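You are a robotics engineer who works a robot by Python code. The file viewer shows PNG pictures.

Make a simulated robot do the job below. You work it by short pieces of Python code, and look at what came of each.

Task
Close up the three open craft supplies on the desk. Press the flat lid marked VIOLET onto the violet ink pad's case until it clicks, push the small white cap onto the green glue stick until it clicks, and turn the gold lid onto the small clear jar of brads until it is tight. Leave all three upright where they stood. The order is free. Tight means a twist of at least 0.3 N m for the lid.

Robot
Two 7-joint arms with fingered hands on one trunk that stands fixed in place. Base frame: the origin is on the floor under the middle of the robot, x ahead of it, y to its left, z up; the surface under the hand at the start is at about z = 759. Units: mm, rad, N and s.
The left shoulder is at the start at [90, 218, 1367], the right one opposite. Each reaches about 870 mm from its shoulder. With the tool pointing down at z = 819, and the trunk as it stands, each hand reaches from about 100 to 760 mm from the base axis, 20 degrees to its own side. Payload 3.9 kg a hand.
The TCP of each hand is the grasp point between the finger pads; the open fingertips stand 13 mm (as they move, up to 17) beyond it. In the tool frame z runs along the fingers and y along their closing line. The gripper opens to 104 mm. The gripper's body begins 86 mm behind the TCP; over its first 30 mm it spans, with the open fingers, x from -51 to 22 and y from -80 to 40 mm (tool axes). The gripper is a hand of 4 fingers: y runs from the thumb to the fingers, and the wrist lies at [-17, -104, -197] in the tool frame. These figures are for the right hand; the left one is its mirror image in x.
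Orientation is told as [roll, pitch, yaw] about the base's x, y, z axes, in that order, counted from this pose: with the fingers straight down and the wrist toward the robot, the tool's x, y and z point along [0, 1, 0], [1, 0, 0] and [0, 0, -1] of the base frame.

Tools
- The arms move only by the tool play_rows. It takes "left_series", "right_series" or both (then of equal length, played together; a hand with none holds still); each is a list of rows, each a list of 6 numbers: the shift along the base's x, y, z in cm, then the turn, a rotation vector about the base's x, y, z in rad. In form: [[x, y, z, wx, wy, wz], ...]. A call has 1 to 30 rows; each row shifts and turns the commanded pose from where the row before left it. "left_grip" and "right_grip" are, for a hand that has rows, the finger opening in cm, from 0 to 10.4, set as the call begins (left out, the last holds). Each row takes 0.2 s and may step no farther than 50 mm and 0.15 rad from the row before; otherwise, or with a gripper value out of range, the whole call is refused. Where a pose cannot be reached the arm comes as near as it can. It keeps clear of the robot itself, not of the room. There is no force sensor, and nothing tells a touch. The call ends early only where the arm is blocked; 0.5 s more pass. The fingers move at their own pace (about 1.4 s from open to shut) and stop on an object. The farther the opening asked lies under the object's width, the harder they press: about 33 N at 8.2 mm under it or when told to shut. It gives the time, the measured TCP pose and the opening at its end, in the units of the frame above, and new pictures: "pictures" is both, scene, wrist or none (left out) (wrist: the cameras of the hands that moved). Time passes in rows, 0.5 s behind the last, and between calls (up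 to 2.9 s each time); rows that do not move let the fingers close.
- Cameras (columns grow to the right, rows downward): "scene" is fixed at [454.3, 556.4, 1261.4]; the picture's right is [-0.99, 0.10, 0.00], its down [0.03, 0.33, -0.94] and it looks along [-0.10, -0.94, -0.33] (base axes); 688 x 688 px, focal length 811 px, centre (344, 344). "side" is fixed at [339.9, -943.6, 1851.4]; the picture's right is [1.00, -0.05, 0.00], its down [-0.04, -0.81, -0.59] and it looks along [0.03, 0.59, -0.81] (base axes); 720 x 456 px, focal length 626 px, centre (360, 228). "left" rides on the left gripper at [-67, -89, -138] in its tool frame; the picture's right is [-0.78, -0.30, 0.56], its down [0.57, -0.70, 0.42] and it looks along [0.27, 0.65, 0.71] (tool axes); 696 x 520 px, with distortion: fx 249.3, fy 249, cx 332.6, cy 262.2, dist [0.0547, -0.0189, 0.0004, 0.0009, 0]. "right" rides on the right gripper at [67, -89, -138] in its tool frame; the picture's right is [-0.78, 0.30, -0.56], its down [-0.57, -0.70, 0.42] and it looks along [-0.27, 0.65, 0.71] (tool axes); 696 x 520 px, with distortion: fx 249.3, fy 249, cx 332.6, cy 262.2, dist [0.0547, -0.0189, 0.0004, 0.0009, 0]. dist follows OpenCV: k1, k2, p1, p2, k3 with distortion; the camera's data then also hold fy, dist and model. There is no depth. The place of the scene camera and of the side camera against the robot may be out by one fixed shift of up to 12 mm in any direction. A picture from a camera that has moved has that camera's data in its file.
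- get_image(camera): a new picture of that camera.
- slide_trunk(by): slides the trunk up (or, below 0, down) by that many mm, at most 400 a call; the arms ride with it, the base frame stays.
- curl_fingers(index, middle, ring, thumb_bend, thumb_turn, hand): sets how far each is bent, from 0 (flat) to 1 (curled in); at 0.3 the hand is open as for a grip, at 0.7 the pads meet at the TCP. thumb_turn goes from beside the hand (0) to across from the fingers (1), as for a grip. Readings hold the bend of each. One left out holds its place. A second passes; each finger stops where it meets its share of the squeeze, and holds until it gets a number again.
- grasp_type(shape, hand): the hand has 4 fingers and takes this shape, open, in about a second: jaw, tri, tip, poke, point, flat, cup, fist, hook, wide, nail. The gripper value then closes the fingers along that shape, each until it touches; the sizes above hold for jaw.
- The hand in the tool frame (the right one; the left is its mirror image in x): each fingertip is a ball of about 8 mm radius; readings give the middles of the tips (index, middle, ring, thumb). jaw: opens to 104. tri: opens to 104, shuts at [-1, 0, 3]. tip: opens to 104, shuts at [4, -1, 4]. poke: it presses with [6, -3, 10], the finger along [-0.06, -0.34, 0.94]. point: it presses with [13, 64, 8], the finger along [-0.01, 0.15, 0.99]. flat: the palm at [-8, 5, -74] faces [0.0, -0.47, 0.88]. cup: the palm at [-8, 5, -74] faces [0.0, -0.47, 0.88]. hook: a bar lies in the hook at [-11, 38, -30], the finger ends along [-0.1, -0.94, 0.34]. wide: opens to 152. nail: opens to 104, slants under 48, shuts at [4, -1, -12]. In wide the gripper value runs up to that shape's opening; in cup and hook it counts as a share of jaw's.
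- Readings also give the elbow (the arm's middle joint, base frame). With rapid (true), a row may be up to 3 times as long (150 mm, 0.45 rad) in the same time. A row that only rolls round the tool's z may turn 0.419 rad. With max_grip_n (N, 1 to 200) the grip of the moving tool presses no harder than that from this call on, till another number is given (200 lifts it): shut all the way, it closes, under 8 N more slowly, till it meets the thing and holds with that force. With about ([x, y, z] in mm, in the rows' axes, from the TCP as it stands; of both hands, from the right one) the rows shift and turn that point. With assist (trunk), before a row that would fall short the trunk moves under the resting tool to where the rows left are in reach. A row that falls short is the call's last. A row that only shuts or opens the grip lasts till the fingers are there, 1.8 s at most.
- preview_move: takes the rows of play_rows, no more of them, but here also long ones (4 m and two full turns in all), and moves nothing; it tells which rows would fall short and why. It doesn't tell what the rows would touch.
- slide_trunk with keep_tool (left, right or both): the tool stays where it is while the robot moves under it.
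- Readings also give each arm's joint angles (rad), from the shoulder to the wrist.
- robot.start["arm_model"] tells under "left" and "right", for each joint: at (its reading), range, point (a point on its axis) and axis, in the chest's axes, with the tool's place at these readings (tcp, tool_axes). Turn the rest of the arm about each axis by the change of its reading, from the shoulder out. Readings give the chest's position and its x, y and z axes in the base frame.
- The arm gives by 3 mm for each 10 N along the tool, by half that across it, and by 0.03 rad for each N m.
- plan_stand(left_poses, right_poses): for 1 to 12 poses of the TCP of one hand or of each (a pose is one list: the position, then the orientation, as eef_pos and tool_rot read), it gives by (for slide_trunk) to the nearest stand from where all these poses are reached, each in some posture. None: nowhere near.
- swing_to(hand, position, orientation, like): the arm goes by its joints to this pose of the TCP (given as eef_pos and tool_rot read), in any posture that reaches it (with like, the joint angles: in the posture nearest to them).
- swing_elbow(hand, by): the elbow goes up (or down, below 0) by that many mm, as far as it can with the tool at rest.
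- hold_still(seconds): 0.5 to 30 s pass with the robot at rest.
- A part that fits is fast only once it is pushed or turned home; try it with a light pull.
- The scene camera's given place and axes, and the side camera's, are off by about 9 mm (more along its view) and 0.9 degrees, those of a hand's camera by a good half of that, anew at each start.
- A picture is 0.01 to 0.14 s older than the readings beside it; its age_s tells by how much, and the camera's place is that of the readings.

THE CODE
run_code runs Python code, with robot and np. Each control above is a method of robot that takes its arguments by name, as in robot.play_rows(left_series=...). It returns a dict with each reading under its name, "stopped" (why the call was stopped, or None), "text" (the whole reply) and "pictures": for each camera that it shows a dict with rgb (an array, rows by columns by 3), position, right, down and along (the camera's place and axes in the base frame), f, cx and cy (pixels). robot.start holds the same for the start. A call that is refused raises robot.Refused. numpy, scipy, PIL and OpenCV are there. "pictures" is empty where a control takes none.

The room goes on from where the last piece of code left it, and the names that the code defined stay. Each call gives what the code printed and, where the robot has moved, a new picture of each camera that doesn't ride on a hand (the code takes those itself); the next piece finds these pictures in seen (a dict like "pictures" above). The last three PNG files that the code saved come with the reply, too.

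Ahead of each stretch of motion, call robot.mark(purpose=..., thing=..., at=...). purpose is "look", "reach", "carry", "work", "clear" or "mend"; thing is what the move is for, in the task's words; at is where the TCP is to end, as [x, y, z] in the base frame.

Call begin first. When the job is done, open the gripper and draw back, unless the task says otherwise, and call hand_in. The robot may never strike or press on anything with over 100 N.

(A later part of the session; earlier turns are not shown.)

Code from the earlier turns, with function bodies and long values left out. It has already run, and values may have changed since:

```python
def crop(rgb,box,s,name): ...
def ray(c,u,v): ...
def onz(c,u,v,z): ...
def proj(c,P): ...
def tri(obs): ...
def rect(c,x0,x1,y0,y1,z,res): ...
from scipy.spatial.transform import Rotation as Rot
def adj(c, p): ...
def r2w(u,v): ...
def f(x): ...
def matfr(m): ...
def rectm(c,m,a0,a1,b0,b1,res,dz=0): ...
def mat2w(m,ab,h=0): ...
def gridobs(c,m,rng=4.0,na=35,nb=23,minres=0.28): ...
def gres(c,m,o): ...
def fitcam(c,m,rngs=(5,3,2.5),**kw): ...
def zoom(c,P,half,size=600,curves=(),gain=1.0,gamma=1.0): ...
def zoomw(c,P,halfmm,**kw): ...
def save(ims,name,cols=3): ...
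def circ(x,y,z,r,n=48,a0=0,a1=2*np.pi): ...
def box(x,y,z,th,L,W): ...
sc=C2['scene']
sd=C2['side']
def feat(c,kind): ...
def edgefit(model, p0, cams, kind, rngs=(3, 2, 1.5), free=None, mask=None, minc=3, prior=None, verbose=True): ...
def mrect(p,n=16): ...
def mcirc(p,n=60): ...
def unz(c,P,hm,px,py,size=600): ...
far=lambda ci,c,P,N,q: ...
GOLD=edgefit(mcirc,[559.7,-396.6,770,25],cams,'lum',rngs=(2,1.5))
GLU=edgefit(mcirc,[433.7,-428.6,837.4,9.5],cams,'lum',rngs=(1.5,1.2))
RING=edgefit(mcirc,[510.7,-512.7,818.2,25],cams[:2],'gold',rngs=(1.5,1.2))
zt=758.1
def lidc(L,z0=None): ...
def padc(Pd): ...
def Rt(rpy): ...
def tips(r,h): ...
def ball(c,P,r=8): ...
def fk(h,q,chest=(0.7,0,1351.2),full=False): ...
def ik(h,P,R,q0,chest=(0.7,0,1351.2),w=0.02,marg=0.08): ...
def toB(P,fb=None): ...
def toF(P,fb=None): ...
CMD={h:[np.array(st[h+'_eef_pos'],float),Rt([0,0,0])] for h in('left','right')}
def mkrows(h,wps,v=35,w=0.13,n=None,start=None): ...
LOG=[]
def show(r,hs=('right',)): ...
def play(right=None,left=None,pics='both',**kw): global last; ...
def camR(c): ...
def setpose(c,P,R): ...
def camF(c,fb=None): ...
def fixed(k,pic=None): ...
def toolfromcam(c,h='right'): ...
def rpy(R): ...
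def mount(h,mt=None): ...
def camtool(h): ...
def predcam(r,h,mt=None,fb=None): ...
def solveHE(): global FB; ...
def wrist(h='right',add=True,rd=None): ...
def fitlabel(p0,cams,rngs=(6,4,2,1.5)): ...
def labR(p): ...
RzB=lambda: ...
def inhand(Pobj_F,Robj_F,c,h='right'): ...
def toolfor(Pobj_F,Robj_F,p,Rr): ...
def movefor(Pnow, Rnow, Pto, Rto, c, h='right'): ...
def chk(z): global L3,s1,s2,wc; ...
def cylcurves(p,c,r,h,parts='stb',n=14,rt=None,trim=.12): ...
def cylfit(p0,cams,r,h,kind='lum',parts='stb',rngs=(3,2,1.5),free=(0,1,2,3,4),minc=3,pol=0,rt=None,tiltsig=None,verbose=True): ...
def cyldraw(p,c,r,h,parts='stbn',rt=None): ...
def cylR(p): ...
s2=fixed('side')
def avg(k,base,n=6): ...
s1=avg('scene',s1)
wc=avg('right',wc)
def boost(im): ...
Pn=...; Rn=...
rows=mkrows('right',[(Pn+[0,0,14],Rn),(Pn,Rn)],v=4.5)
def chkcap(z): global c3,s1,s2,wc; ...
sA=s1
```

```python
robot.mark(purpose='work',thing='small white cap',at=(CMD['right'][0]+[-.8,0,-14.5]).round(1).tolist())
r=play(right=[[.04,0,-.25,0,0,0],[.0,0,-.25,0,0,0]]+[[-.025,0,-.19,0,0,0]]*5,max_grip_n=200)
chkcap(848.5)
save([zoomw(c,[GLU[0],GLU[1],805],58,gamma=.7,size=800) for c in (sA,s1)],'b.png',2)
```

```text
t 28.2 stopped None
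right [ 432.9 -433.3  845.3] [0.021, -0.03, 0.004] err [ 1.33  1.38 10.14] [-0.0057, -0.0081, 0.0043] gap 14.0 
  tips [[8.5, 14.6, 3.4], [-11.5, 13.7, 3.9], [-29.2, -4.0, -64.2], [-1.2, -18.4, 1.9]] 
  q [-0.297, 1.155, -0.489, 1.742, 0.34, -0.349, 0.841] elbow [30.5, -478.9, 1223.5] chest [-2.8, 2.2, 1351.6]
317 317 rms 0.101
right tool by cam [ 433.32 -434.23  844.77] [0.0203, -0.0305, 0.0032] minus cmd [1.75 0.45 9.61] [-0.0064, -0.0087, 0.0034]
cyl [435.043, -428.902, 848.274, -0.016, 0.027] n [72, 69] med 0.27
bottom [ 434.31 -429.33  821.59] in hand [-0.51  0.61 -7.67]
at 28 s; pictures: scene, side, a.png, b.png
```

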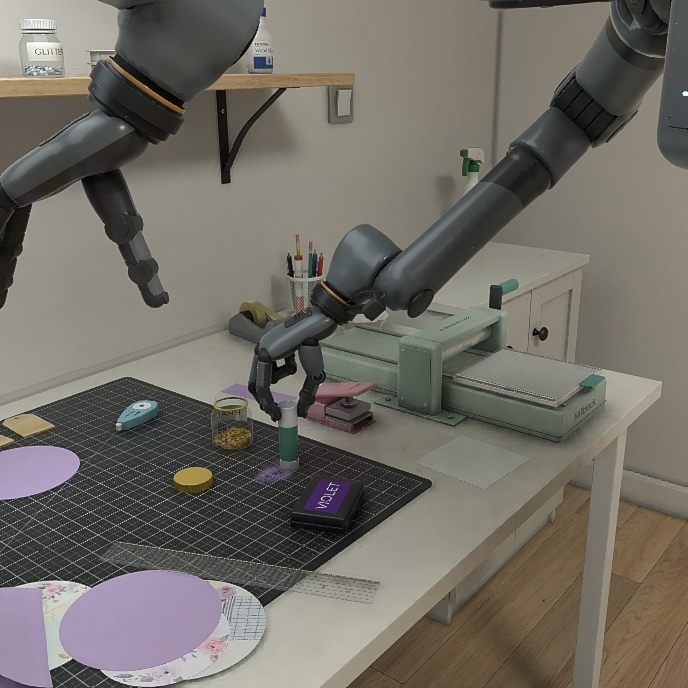

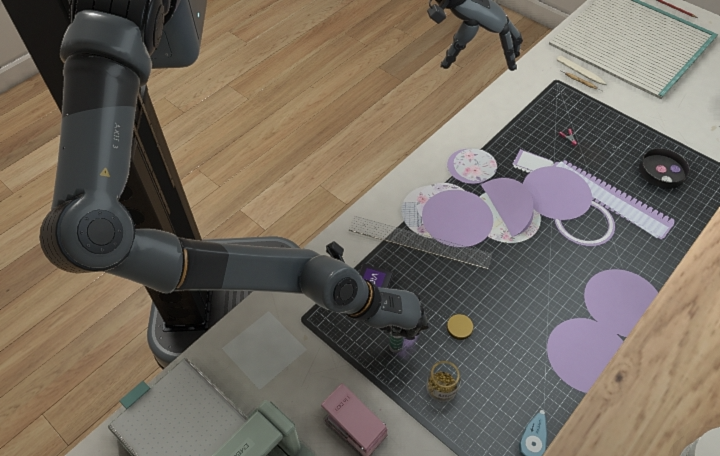

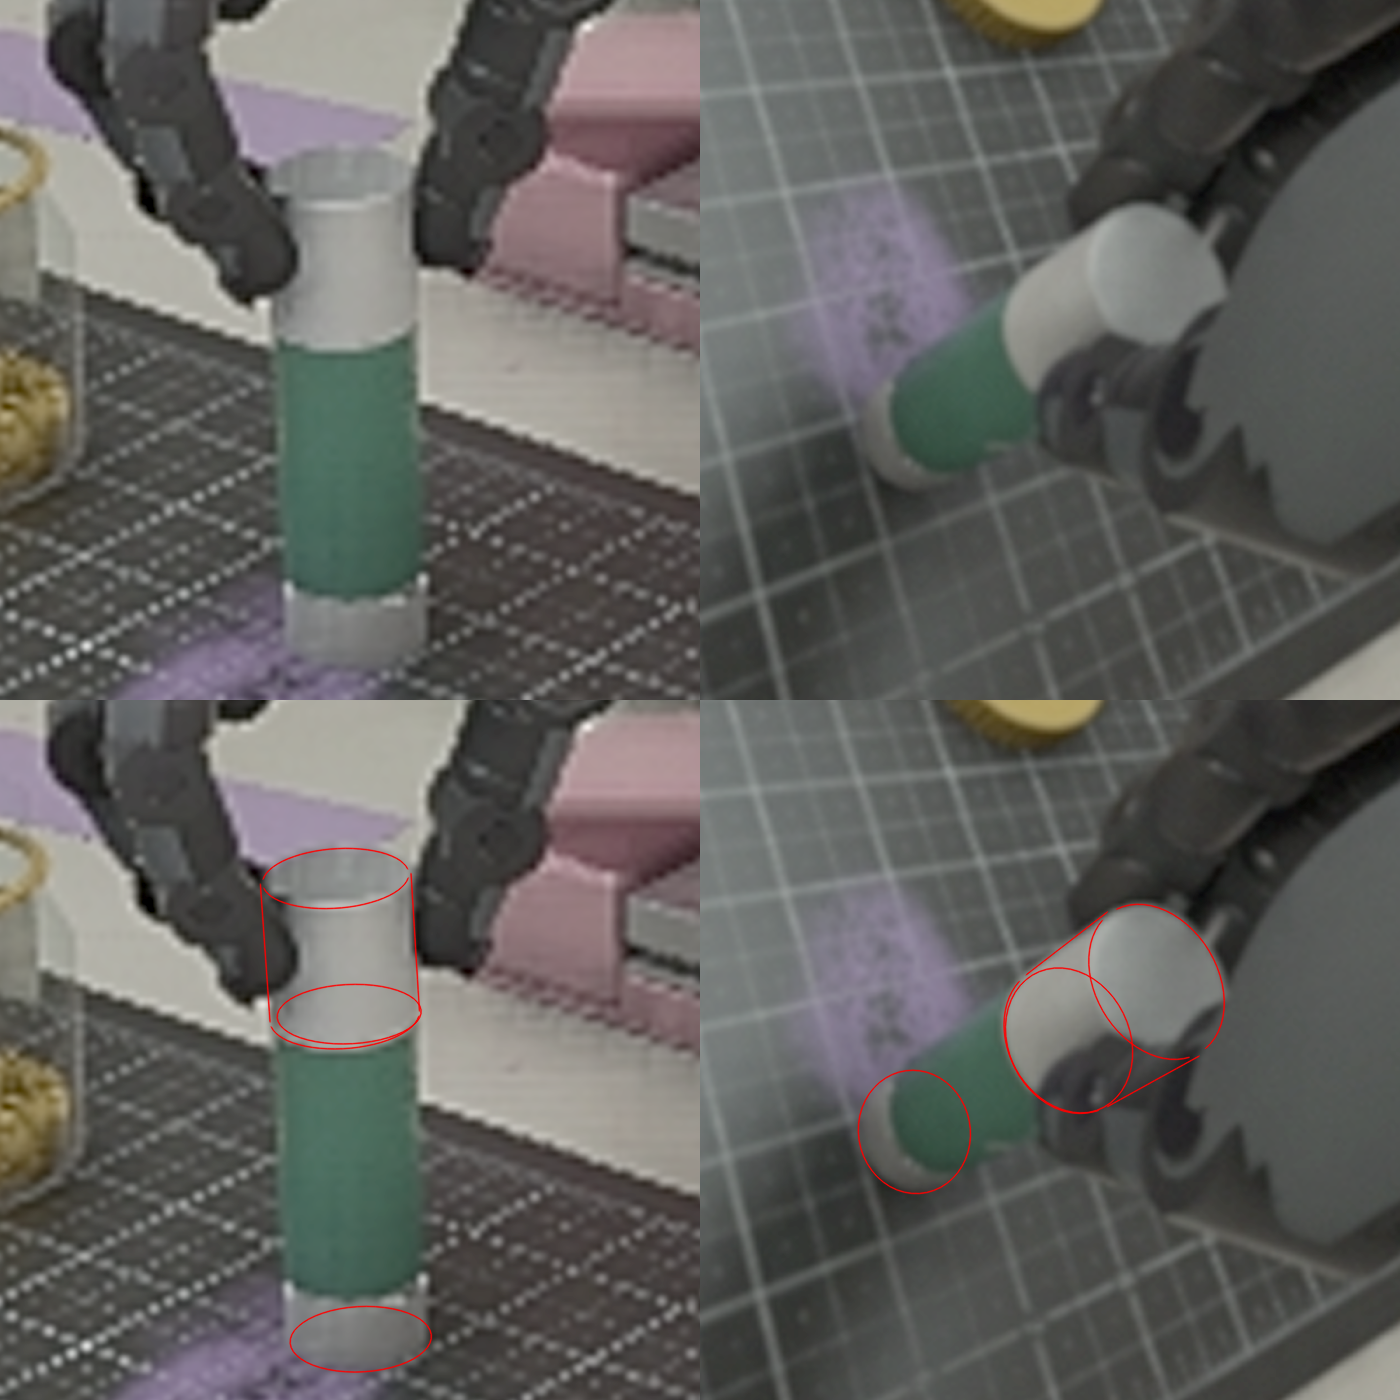

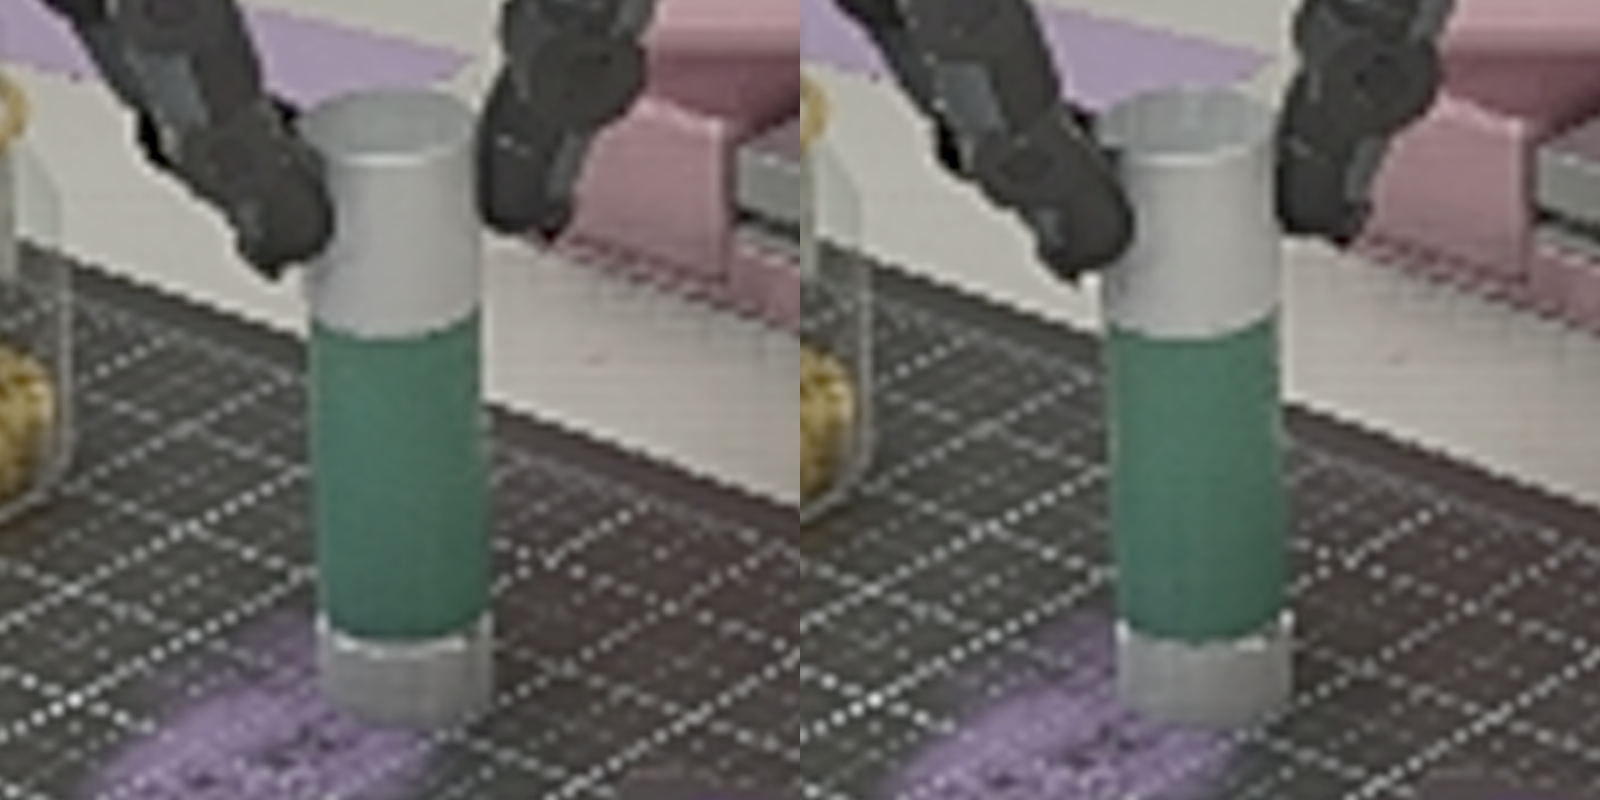

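```python
sA=s1
robot.mark(purpose='work',thing='small white cap',at=(CMD['right'][0]+[1.2,0,13.7]).round(1).tolist())
r=play(right=[[.05,0,.4,0,0,0],[.04,0,.4,0,0,0],[.03,0,.32,0,0,0],[0,0,.25,0,0,0]])
chkcap(851.5)
save([zoomw(c,[GLU[0],GLU[1],805],58,gamma=.7,size=800) for c in (sA,s1)],'b.png',2)
```

```text
t 29.4 stopped None
right [ 432.7 -434.9  848.7] [0.027, -0.018, 0.002] err [-0.07 -0.22 -0.16] [0.0003, 0.0039, 0.0024] gap 14.1 
  tips [[8.5, 14.6, 3.4], [-11.5, 13.7, 3.9], [-29.2, -4.0, -64.2], [-1.2, -18.4, 1.9]] 
  q [-0.305, 1.18, -0.482, 1.766, 0.358, -0.361, 0.85] elbow [30.9, -485.6, 1229.9] chest [0.5, -0.0, 1351.1]
326 325 rms 0.106
right tool by cam [ 433.18 -434.99  848.67] [0.0253, -0.0194, -0.0004] minus cmd [ 0.42 -0.3  -0.19] [-0.0014, 0.0025, -0.0]
cyl [435.192, -429.622, 850.71, -0.012, 0.048] n [70, 67] med 0.34
bottom [ 433.9  -429.94  824.04] in hand [-0.47  0.78 -6.21]
at 29 s; pictures: scene, side, a.png, b.png
```

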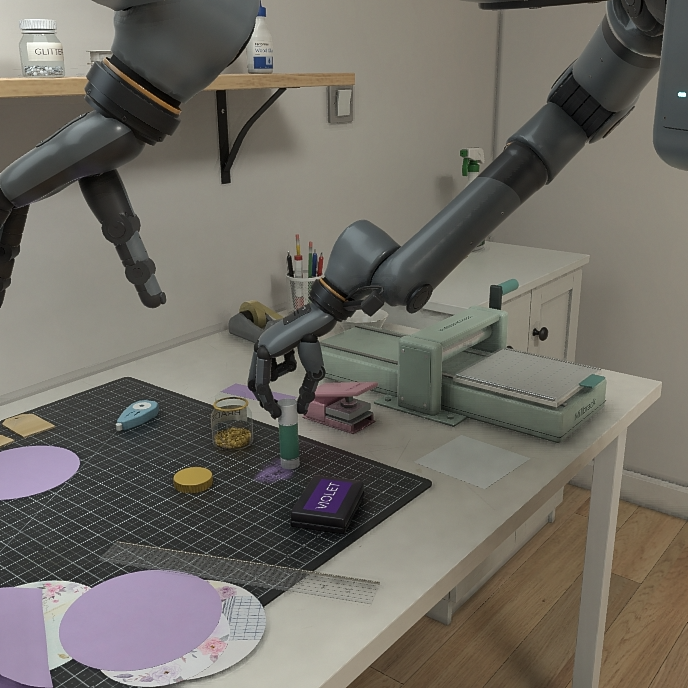

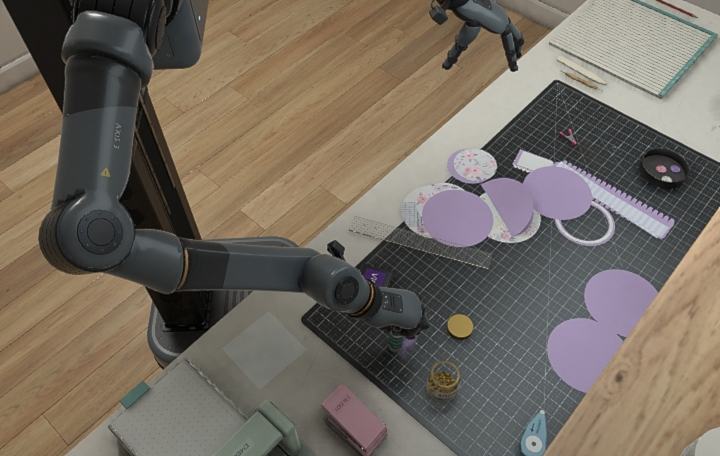

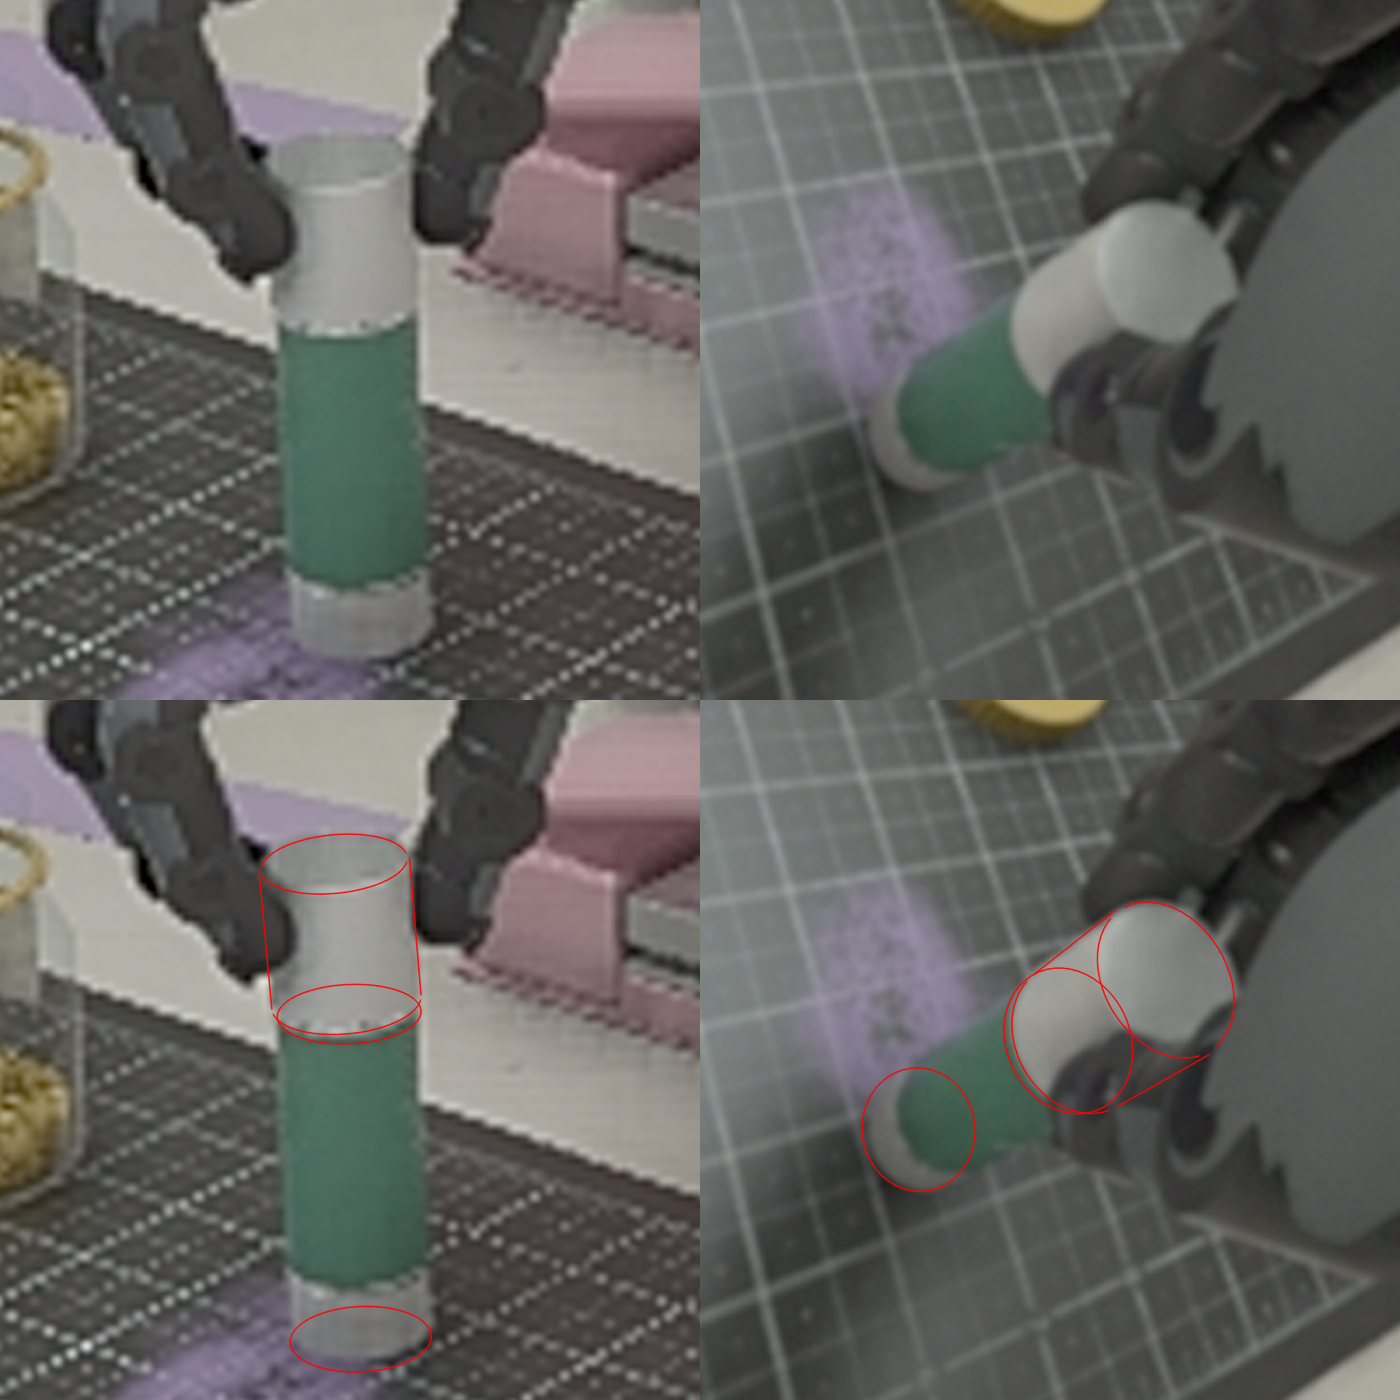

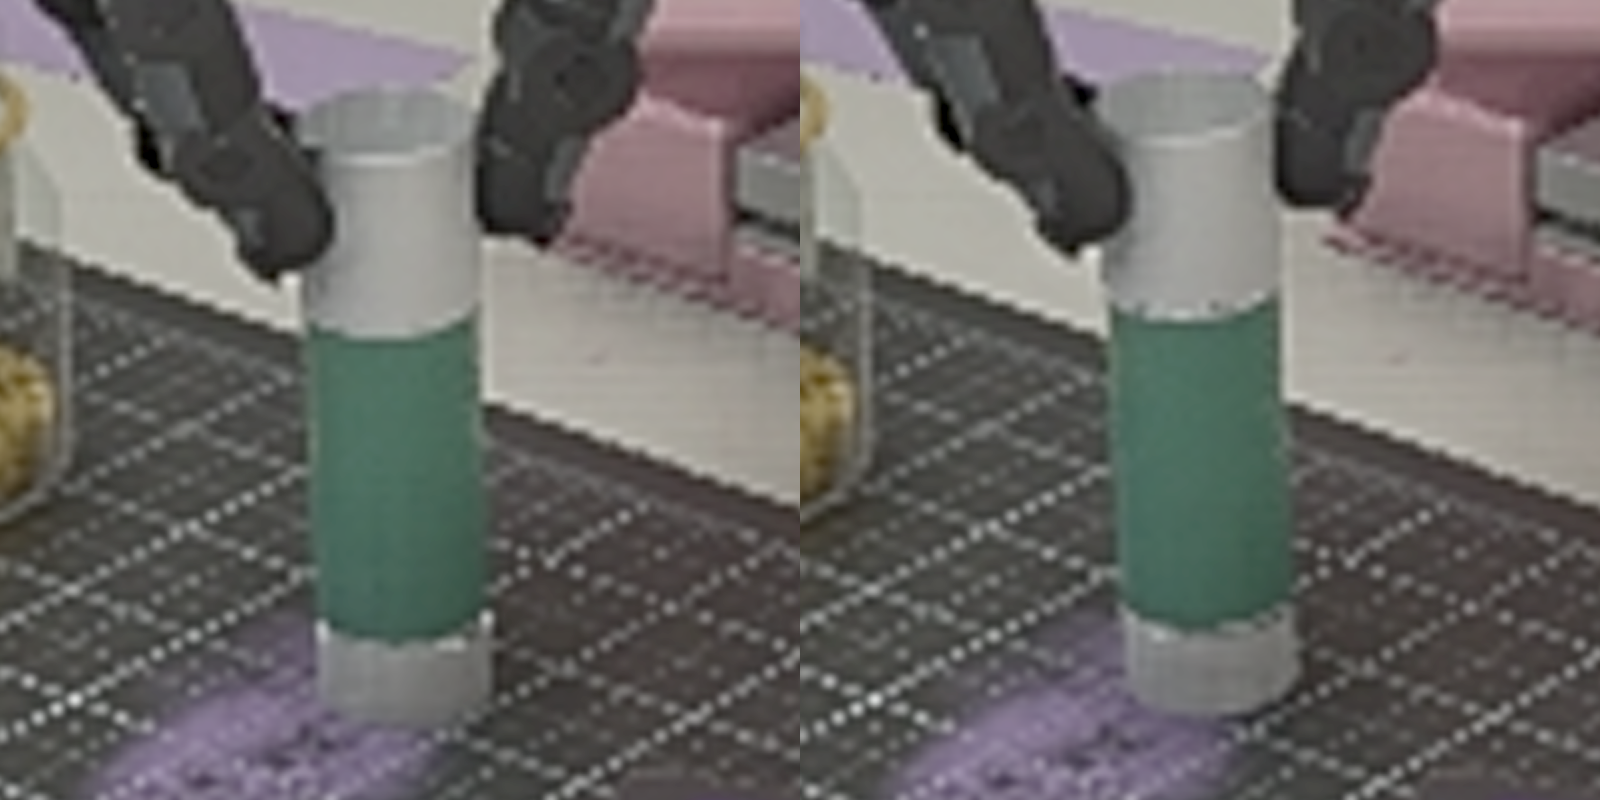

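```python
o1,d1=ray(sd,547,455);_,d2=ray(sd,719,217); n=np.cross(d1,d2)
for uv in[(354,73),(180,75),(5,78)]:
    o,d=ray(sc,*uv); t=((o1-o)@n)/(d@n); print('shelf front edge',toB(o+t*d))
print('punch top',tri([(sc,377,383),(sd,338,384)]))
PJ=toB([RING[0],RING[1],835]); PG=toB(GOLD[:3]); print(PJ,PG)
q0=np.array(last['right_joint angles'])
for dz in(0,-110,-160):
    ch=(0.7,0,1351.2+dz); q,e=ik('right',np.r_[PG[:2],775],Rt([0,0,0.3]),q0,ch); print(dz,'lid',q,e.round(1))
    for y in (20,40,60,75,90): q,e=ik('right',PJ+[0,0,3],Rt([0,0,np.radians(y)]),q,ch) ; print('   ',y,q,e.round(1)) if y>=60 else 0
    for y in range(75,-181,-15):
        q,e=ik('right',PJ,Rt([0,0,np.radians(y)]),q,ch); F=fk('right',q,ch,True)
        if y%45==0 or y<-130: print('   ',y,q,e.round(1),'elbow',F[2][3].round(),'wrist',F[2][5].round())
```

```text
shelf front edge [  264.16 -1038.5   1258.81]
shelf front edge [ 563.   -744.09 1260.81]
shelf front edge [ 761.62 -548.45 1260.98]
punch top (array([ 312.78, -526.13,  832.46]), [12.5, 12.5])
[ 509.09 -519.83  839.17] [ 558.66 -403.44  773.82]
0 lid [ 0.3   0.87 -0.76  1.18  1.16 -0.39 -0.19] 0.0
    60 [ 0.53  0.87 -0.37  0.58  1.75 -1.25 -1.72] 0.0
    75 [ 0.67  0.79 -0.32  0.36  1.58 -1.39 -2.  ] 10.9
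    90 [ 0.71  0.79 -0.44  0.36  1.59 -1.46 -2.18] 22.4
    45 [ 0.81  0.81 -1.4   0.11  2.78 -1.16 -1.81] 12.7 elbow [ 282. -384. 1218.] wrist [ 458. -620. 1029.]
    0 [ 0.78  0.78 -1.42  0.11  2.78 -0.84 -1.15] 64.2 elbow [ 279. -380. 1209.] wrist [ 451. -610. 1011.]
    -45 [ 0.89  0.56 -2.49  0.11  2.78 -0.62  0.44] 95.8 elbow [ 293. -333. 1188.] wrist [ 525. -533. 1019.]
    -90 [ 0.91  0.41 -2.49  0.11  2.13 -1.06  1.76] 63.8 elbow [ 300. -291. 1175.] wrist [ 577. -435. 1011.]
    -135 [ 0.95  0.42 -2.49  0.11  2.32 -1.35  2.32] 12.1 elbow [ 310. -291. 1186.] wrist [ 587. -439. 1029.]
    -150 [ 1.01  0.56 -2.06  0.34  1.98 -1.4   2.59] 0.0 elbow [ 322. -317. 1218.] wrist [ 591. -453. 1036.]
    -165 [ 0.92  0.63 -1.5   0.36  1.57 -1.52  2.79] 13.0 elbow [ 314. -333. 1217.] wrist [ 589. -470. 1044.]
    -180 [ 0.91  0.62 -1.36  0.28  1.59 -1.56  2.92] 24.7 elbow [ 315. -331. 1217.] wrist [ 583. -490. 1051.]
-110 lid [ 0.22  1.14 -0.67  1.58  1.05 -0.52  0.1 ] 0.0
    60 [ 0.29  1.14 -0.26  1.14  1.82 -1.28 -1.39] 0.0
    75 [ 0.46  1.07 -0.32  0.95  1.79 -1.48 -1.65] 0.0
    90 [ 0.64  0.99 -0.41  0.72  1.71 -1.66 -1.94] 0.0
    45 [ 0.14  1.18 -0.21  1.31  1.78 -1.06 -1.1 ] 0.0 elbow [ 129. -486. 1131.] wrist [ 447. -606. 1036.]
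    0 [-0.16  1.14 -0.12  1.68  1.01 -0.72  0.16] 0.0 elbow [  65. -484. 1114.] wrist [ 405. -537. 1036.]
    -45 [-0.09  0.82 -0.09  1.72  0.25 -1.16  1.06] 0.0 elbow [  75. -432. 1040.] wrist [ 423. -458. 1036.]
    -90 [ 0.16  0.61 -0.11  1.51 -0.02 -1.66  1.63] 0.0 elbow [ 147. -384. 1011.] wrist [ 492. -415. 1036.]
    -135 [ 0.52  0.33  0.22  1.02 -0.36 -1.93  2.04] 0.0 elbow [ 250. -307. 1023.] wrist [ 571. -434. 1036.]
    -150 [ 0.7   0.27  0.49  0.79 -0.56 -1.93  2.19] 0.0 elbow [ 289. -287. 1051.] wrist [ 591. -453. 1036.]
    -165 [ 0.85  0.32  0.67  0.55 -0.62 -1.93  2.42] 0.0 elbow [ 318. -295. 1089.] wrist [ 606. -477. 1036.]
    -180 [ 1.01  0.5   0.48  0.17 -0.27 -1.88  2.74] 0.0 elbow [ 339. -325. 1149.] wrist [ 614. -503. 1036.]
-160 lid [ 0.18  1.22 -0.58  1.7   1.08 -0.61  0.13] 0.0
    60 [ 0.25  1.19 -0.15  1.26  1.82 -1.34 -1.29] 0.0
    75 [ 0.41  1.14 -0.23  1.09  1.8  -1.54 -1.55] 0.0
    90 [ 0.57  1.08 -0.31  0.91  1.74 -1.72 -1.81] 0.0
    45 [ 0.09  1.22 -0.08  1.41  1.76 -1.14 -1.01] 0.0 elbow [ 118. -493. 1093.] wrist [ 447. -606. 1036.]
    0 [-0.2   1.18  0.01  1.77  1.05 -0.82  0.17] 0.0 elbow [  58. -491. 1079.] wrist [ 405. -537. 1036.]
    -45 [-0.1   0.92 -0.05  1.83  0.35 -1.25  1.07] 0.0 elbow [  75. -453. 1014.] wrist [ 423. -458. 1036.]
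    -90 [ 0.17  0.73 -0.13  1.62  0.1  -1.77  1.65] 0.0 elbow [ 149. -409.  982.] wrist [ 492. -415. 1036.]
    -135 [ 0.64  0.18  0.53  1.07 -0.74 -1.93  1.82] 0.0 elbow [ 275. -268.  982.] wrist [ 571. -434. 1036.]
    -150 [ 0.82  0.16  0.81  0.88 -0.95 -1.93  2.01] 0.0 elbow [ 310. -257. 1017.] wrist [ 591. -453. 1036.]
    -165 [ 0.98  0.21  1.1   0.67 -1.13 -1.93  2.25] 0.0 elbow [ 336. -266. 1057.] wrist [ 606. -477. 1036.]
    -180 [ 1.11  0.34  1.41  0.44 -1.29 -1.93  2.54] 0.0 elbow [ 349. -294. 1096.] wrist [ 614. -503. 1036.]
at 29 s; pictures: none, as the robot has not moved
```

```python
robot.mark(purpose='carry',thing='green glue stick',at=(CMD['right'][0]+[0,0,-2.8]).round(1).tolist())
r=play(right=[[-.03,0,-.17,0,-.008,0],[-.02,0,-.11,0,-.004,0]],pics='none')
Pc,Rc_=CMD['right']
robot.mark(purpose='clear',thing='green glue stick',at=(Pc+[0,0,35]).round(1).tolist())
r=play(right=[[0]*6,[0]*6,[0,0,.3,0,0,0]],right_grip=6.6,pics='none')
yawG=0.35; RG=Rt([0,-0.012,yawG])
PG=toB(GOLD[:3]); G3=PG-Rt([0,0,yawG])@[-0.5,0.5,0]; G3[2]=774.2
robot.mark(purpose='reach',thing='gold lid',at=G3.round(1).tolist())
Pc,Rc_=CMD['right']
rows=mkrows('right',[(Pc+[1,0,24],Rc_),(np.r_[Pc[:2]*.7+G3[:2]*.3,897],Rt([0,-.01,.1])),(np.r_[G3[:2],903],RG)],v=28)
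print(np.cumsum(rows,0)[:,:3]*10)
r=play(right=rows,pics='none')
s1=fixed('scene')
save([zoomw(s1,[GLU[0],GLU[1],805],70,gamma=.7,size=700,curves=[circ(GLU[0],GLU[1],zt,12.7)])],'a.png',1)
```

```text
t 30.1 stopped None
right [ 433.1 -434.7  847.5] [0.022, -0.036, -0.001] err [ 0.83 -0.02  1.44] [-0.0047, -0.0021, -0.0007] gap 14.1 
  tips [[8.5, 14.6, 3.4], [-11.5, 13.7, 3.9], [-29.2, -4.0, -64.2], [-1.2, -18.4, 1.9]] 
  q [-0.321, 1.152, -0.466, 1.758, 0.325, -0.351, 0.848] elbow [24.9, -485.1, 1223.6] chest [0.4, 0.2, 1351.2]
t 32.3 stopped None
right [ 431.7 -434.7  848.4] [0.022, -0.036, -0.001] err [-0.57 -0.02 -0.66] [-0.0047, -0.0021, -0.0007] gap 65.3 
  tips [[10.1, 39.7, 4.0], [-11.4, 41.1, 4.6], [-30.6, -6.7, -53.7], [-0.4, -41.7, 2.7]] 
  q [-0.328, 1.159, -0.459, 1.768, 0.328, -0.353, 0.852] elbow [24.1, -481.0, 1224.5] chest [0.4, 0.1, 1351.1]
[[  0.22   0.    11.76]
 [  1.29   0.04  25.49]
 [ 15.47   3.66  39.52]
 [ 39.29   9.86  48.18]
 [ 62.69  15.79  51.07]
 [ 86.91  21.87  52.91]
 [109.07  27.4   53.76]
 [125.75  31.55  53.94]]
t 34.5 stopped None
right [ 556.  -403.4  903.2] [0.0, -0.008, 0.351] err [-2.02 -0.26  0.2 ] [-0.0014, 0.0038, 0.001] gap 65.7 
  tips [[10.1, 39.7, 4.0], [-11.4, 41.1, 4.6], [-30.6, -6.7, -53.7], [-0.4, -41.7, 2.7]] 
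  q [0.426, 1.333, -1.009, 1.637, 1.169, -0.353, 0.176] elbow [163.7, -492.4, 1282.8] chest [-1.4, 0.9, 1353.1]
at 34 s; pictures: scene, side, a.png
```

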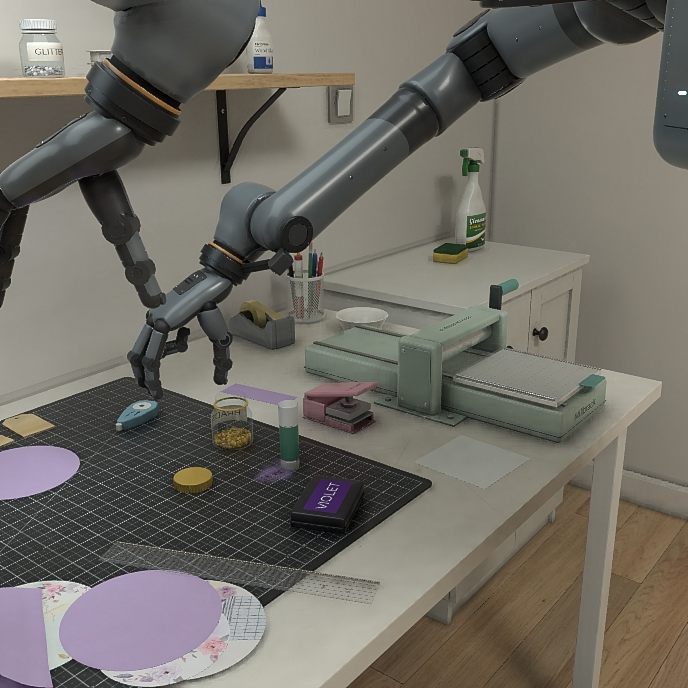

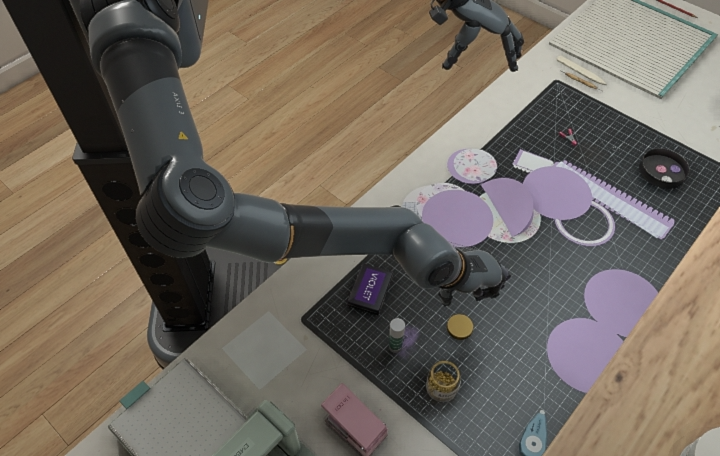

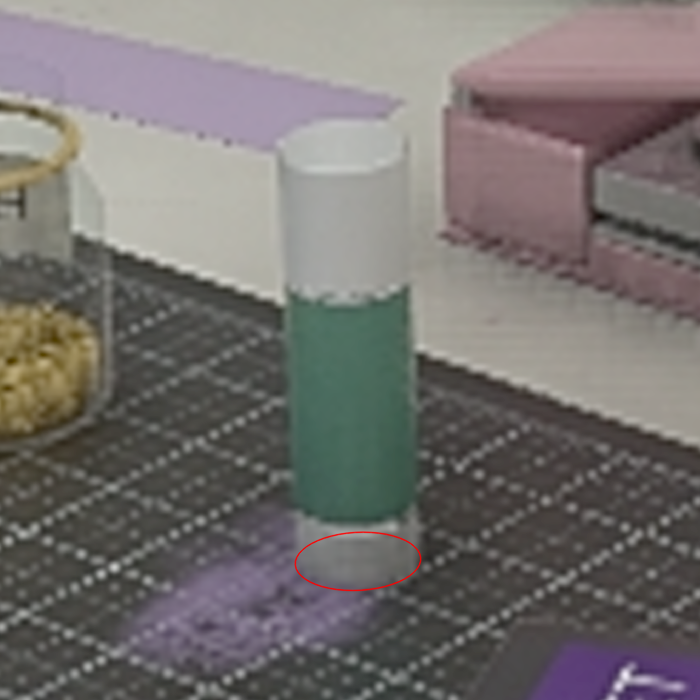

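```python
wcA=wrist()
r=robot.slide_trunk(by=-105); last=r; LOG.append(r)
for h in CMD: CMD[h][0]=CMD[h][0]+[0,0,-105]
show(r,('right','left'))
wc=wrist(); s1=fixed('scene'); s2=fixed('side')
GOLD2=edgefit(mcirc,GOLD,[wc,wcA,sc,sd],'lum',rngs=(2,1.5))
crop(wc['rgb'],(0,0,696,520),2,'a.png')
save([zoomw(c,RING[:3]-[0,0,15],55,gamma=.8,curves=[circ(*RING)]) for c in (s1,s2,wcA)],'b.png')
```

```text
483 482 rms 0.131
FB [-1.06, -5.7617, 4.1714, -0.003] mnt [2.0464, 1.1908, -5.2278, 0.0002, 0.0016, 0.0019] cost 34.5 138
right tool by cam [ 556.32 -403.1   902.99] [0.0001, -0.0103, 0.3514] minus cmd [-1.7   0.04 -0.01] [-0.0005, 0.0016, 0.0014]
t 36.3 stopped None
right [ 556.  -403.4  799. ] [-0.002, -0.011, 0.349] err [-2.02 -0.26  1.  ] [-0.0022, 0.0003, -0.001] gap 65.7 
  tips [[10.1, 39.7, 4.0], [-11.4, 41.1, 4.6], [-30.6, -6.7, -53.7], [-0.4, -41.7, 2.7]] 
  q [0.44, 1.342, -1.03, 1.641, 1.164, -0.344, 0.194] elbow [162.9, -491.8, 1180.2] chest [0.4, -0.3, 1246.6]
left [ 603.8  -50.  1005.6] [0.0, 0.0, -0.001] err [-0.5 -0.4  1.1] [0.0, 0.0, -0.001] gap 103.8 
  tips [[-12.0, 59.2, 3.0], [10.8, 60.0, 3.9], [34.7, 60.6, -0.4], [0.2, -60.3, 0.9]] 
  q [1.354, 0.579, -1.178, 1.461, -2.283, 1.332, -1.953] elbow [373.1, 284.6, 1230.7] chest [0.4, -0.3, 1246.6]
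320 320 rms 0.145
FB [-1.067, -5.7962, 4.1706, -0.0033] mnt [2.0384, 1.1505, -5.1886, 0.0002, 0.0016, 0.0021] cost 35.6 150
right tool by cam [ 556.31 -403.12  799.04] [-0.0007, -0.0112, 0.3495] minus cmd [-1.72  0.02  1.04] [-0.0009, 0.0005, -0.0005]
fit [559.922, -396.956, 769.678, 24.418] n [58, 60, 60, 60] med 0.09
at 36 s; pictures: scene, side, a.png, b.png
```

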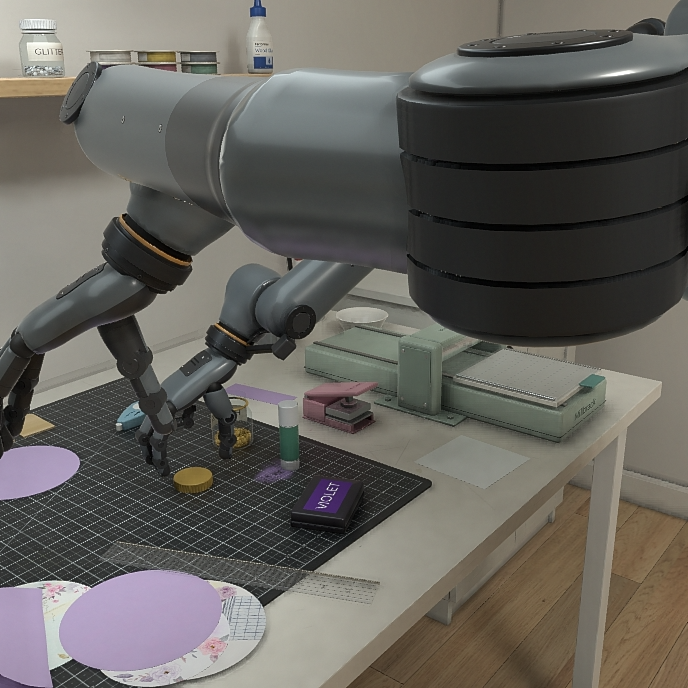

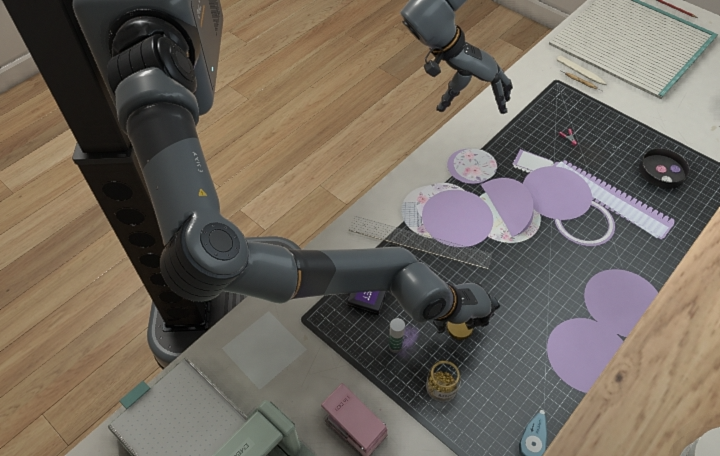

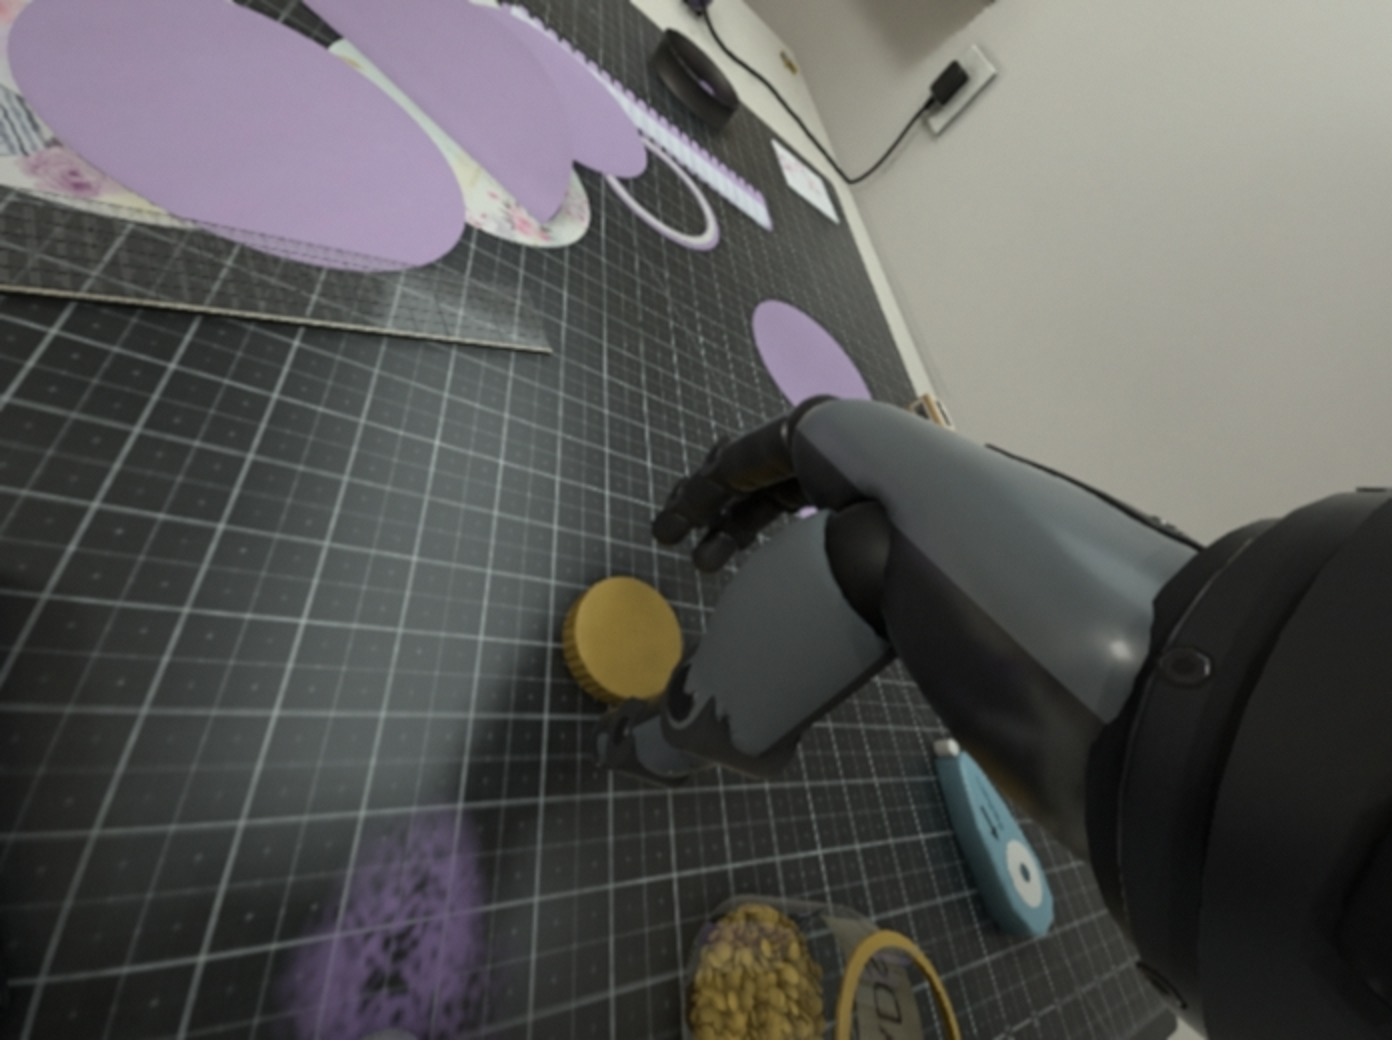

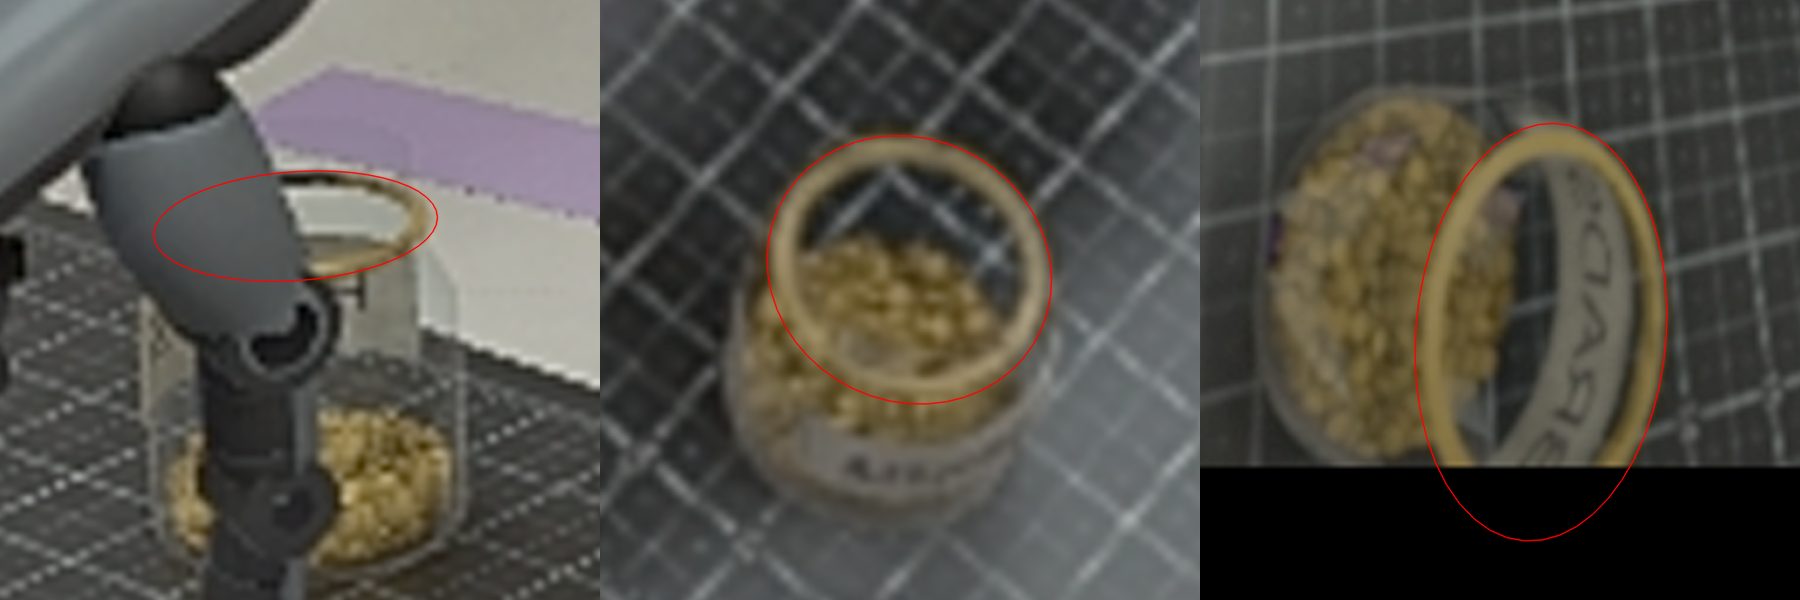

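```python
PG=toB(GOLD2[:3]); G3=PG-Rt([0,0,yawG])@[-0.5,0.5,0]; G3[2]=774.1
rows=mkrows('right',[(G3+[1.2,0,-0.5],RG)],v=9)
r=play(right=rows,max_grip_n=16)
wc=wrist(); s1=fixed('scene')
P,R=toolfromcam(wc); print('lid in tool',R.T@(PG-P)); print(P+np.array(last['right_fingertips'])@R.T)
RING2=edgefit(mcirc,RING,[sc,sd,wcA,s2],'gold',rngs=(1.5,1.2))
save([zoomw(c,GOLD[:3],55,gamma=.6,curves=[circ(*GOLD2)],size=700) for c in (s1,wc)],'a.png',2)
```

```text
t 37.5 stopped None
right [ 556.1 -403.8  774.5] [0.0, -0.011, 0.349] err [-3.09 -0.64  0.9 ] [-0.0003, 0.0009, -0.001] gap 65.7 
  tips [[10.1, 39.7, 4.0], [-10.9, 39.8, 4.0], [-30.6, -6.7, -53.7], [-0.4, -41.7, 2.7]] 
  q [0.438, 1.281, -1.049, 1.567, 1.166, -0.318, 0.157] elbow [169.3, -482.7, 1164.1] chest [0.6, -0.4, 1246.6]
275 274 rms 0.142
FB [-1.1067, -5.8561, 4.1698, -0.0034] mnt [2.0743, 1.2047, -5.1316, 0.0002, 0.0016, 0.0021] cost 36.8 162
right tool by cam [ 556.81 -403.78  774.23] [0.0, -0.0112, 0.35] minus cmd [-2.38 -0.63  0.63] [-0.0002, 0.0008, -0.0]
lid in tool [-0.32  1.82  0.41]
[[ 590.68 -380.67  770.68]
 [ 597.97 -400.36  770.68]
 [ 560.44 -435.03  827.85]
 [ 517.8  -418.45  771.07]]
fit [510.631, -513.43, 818.608, 25.402] n [59, 48, 44, 48] med 0.29
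at 38 s; pictures: scene, side, a.png
```

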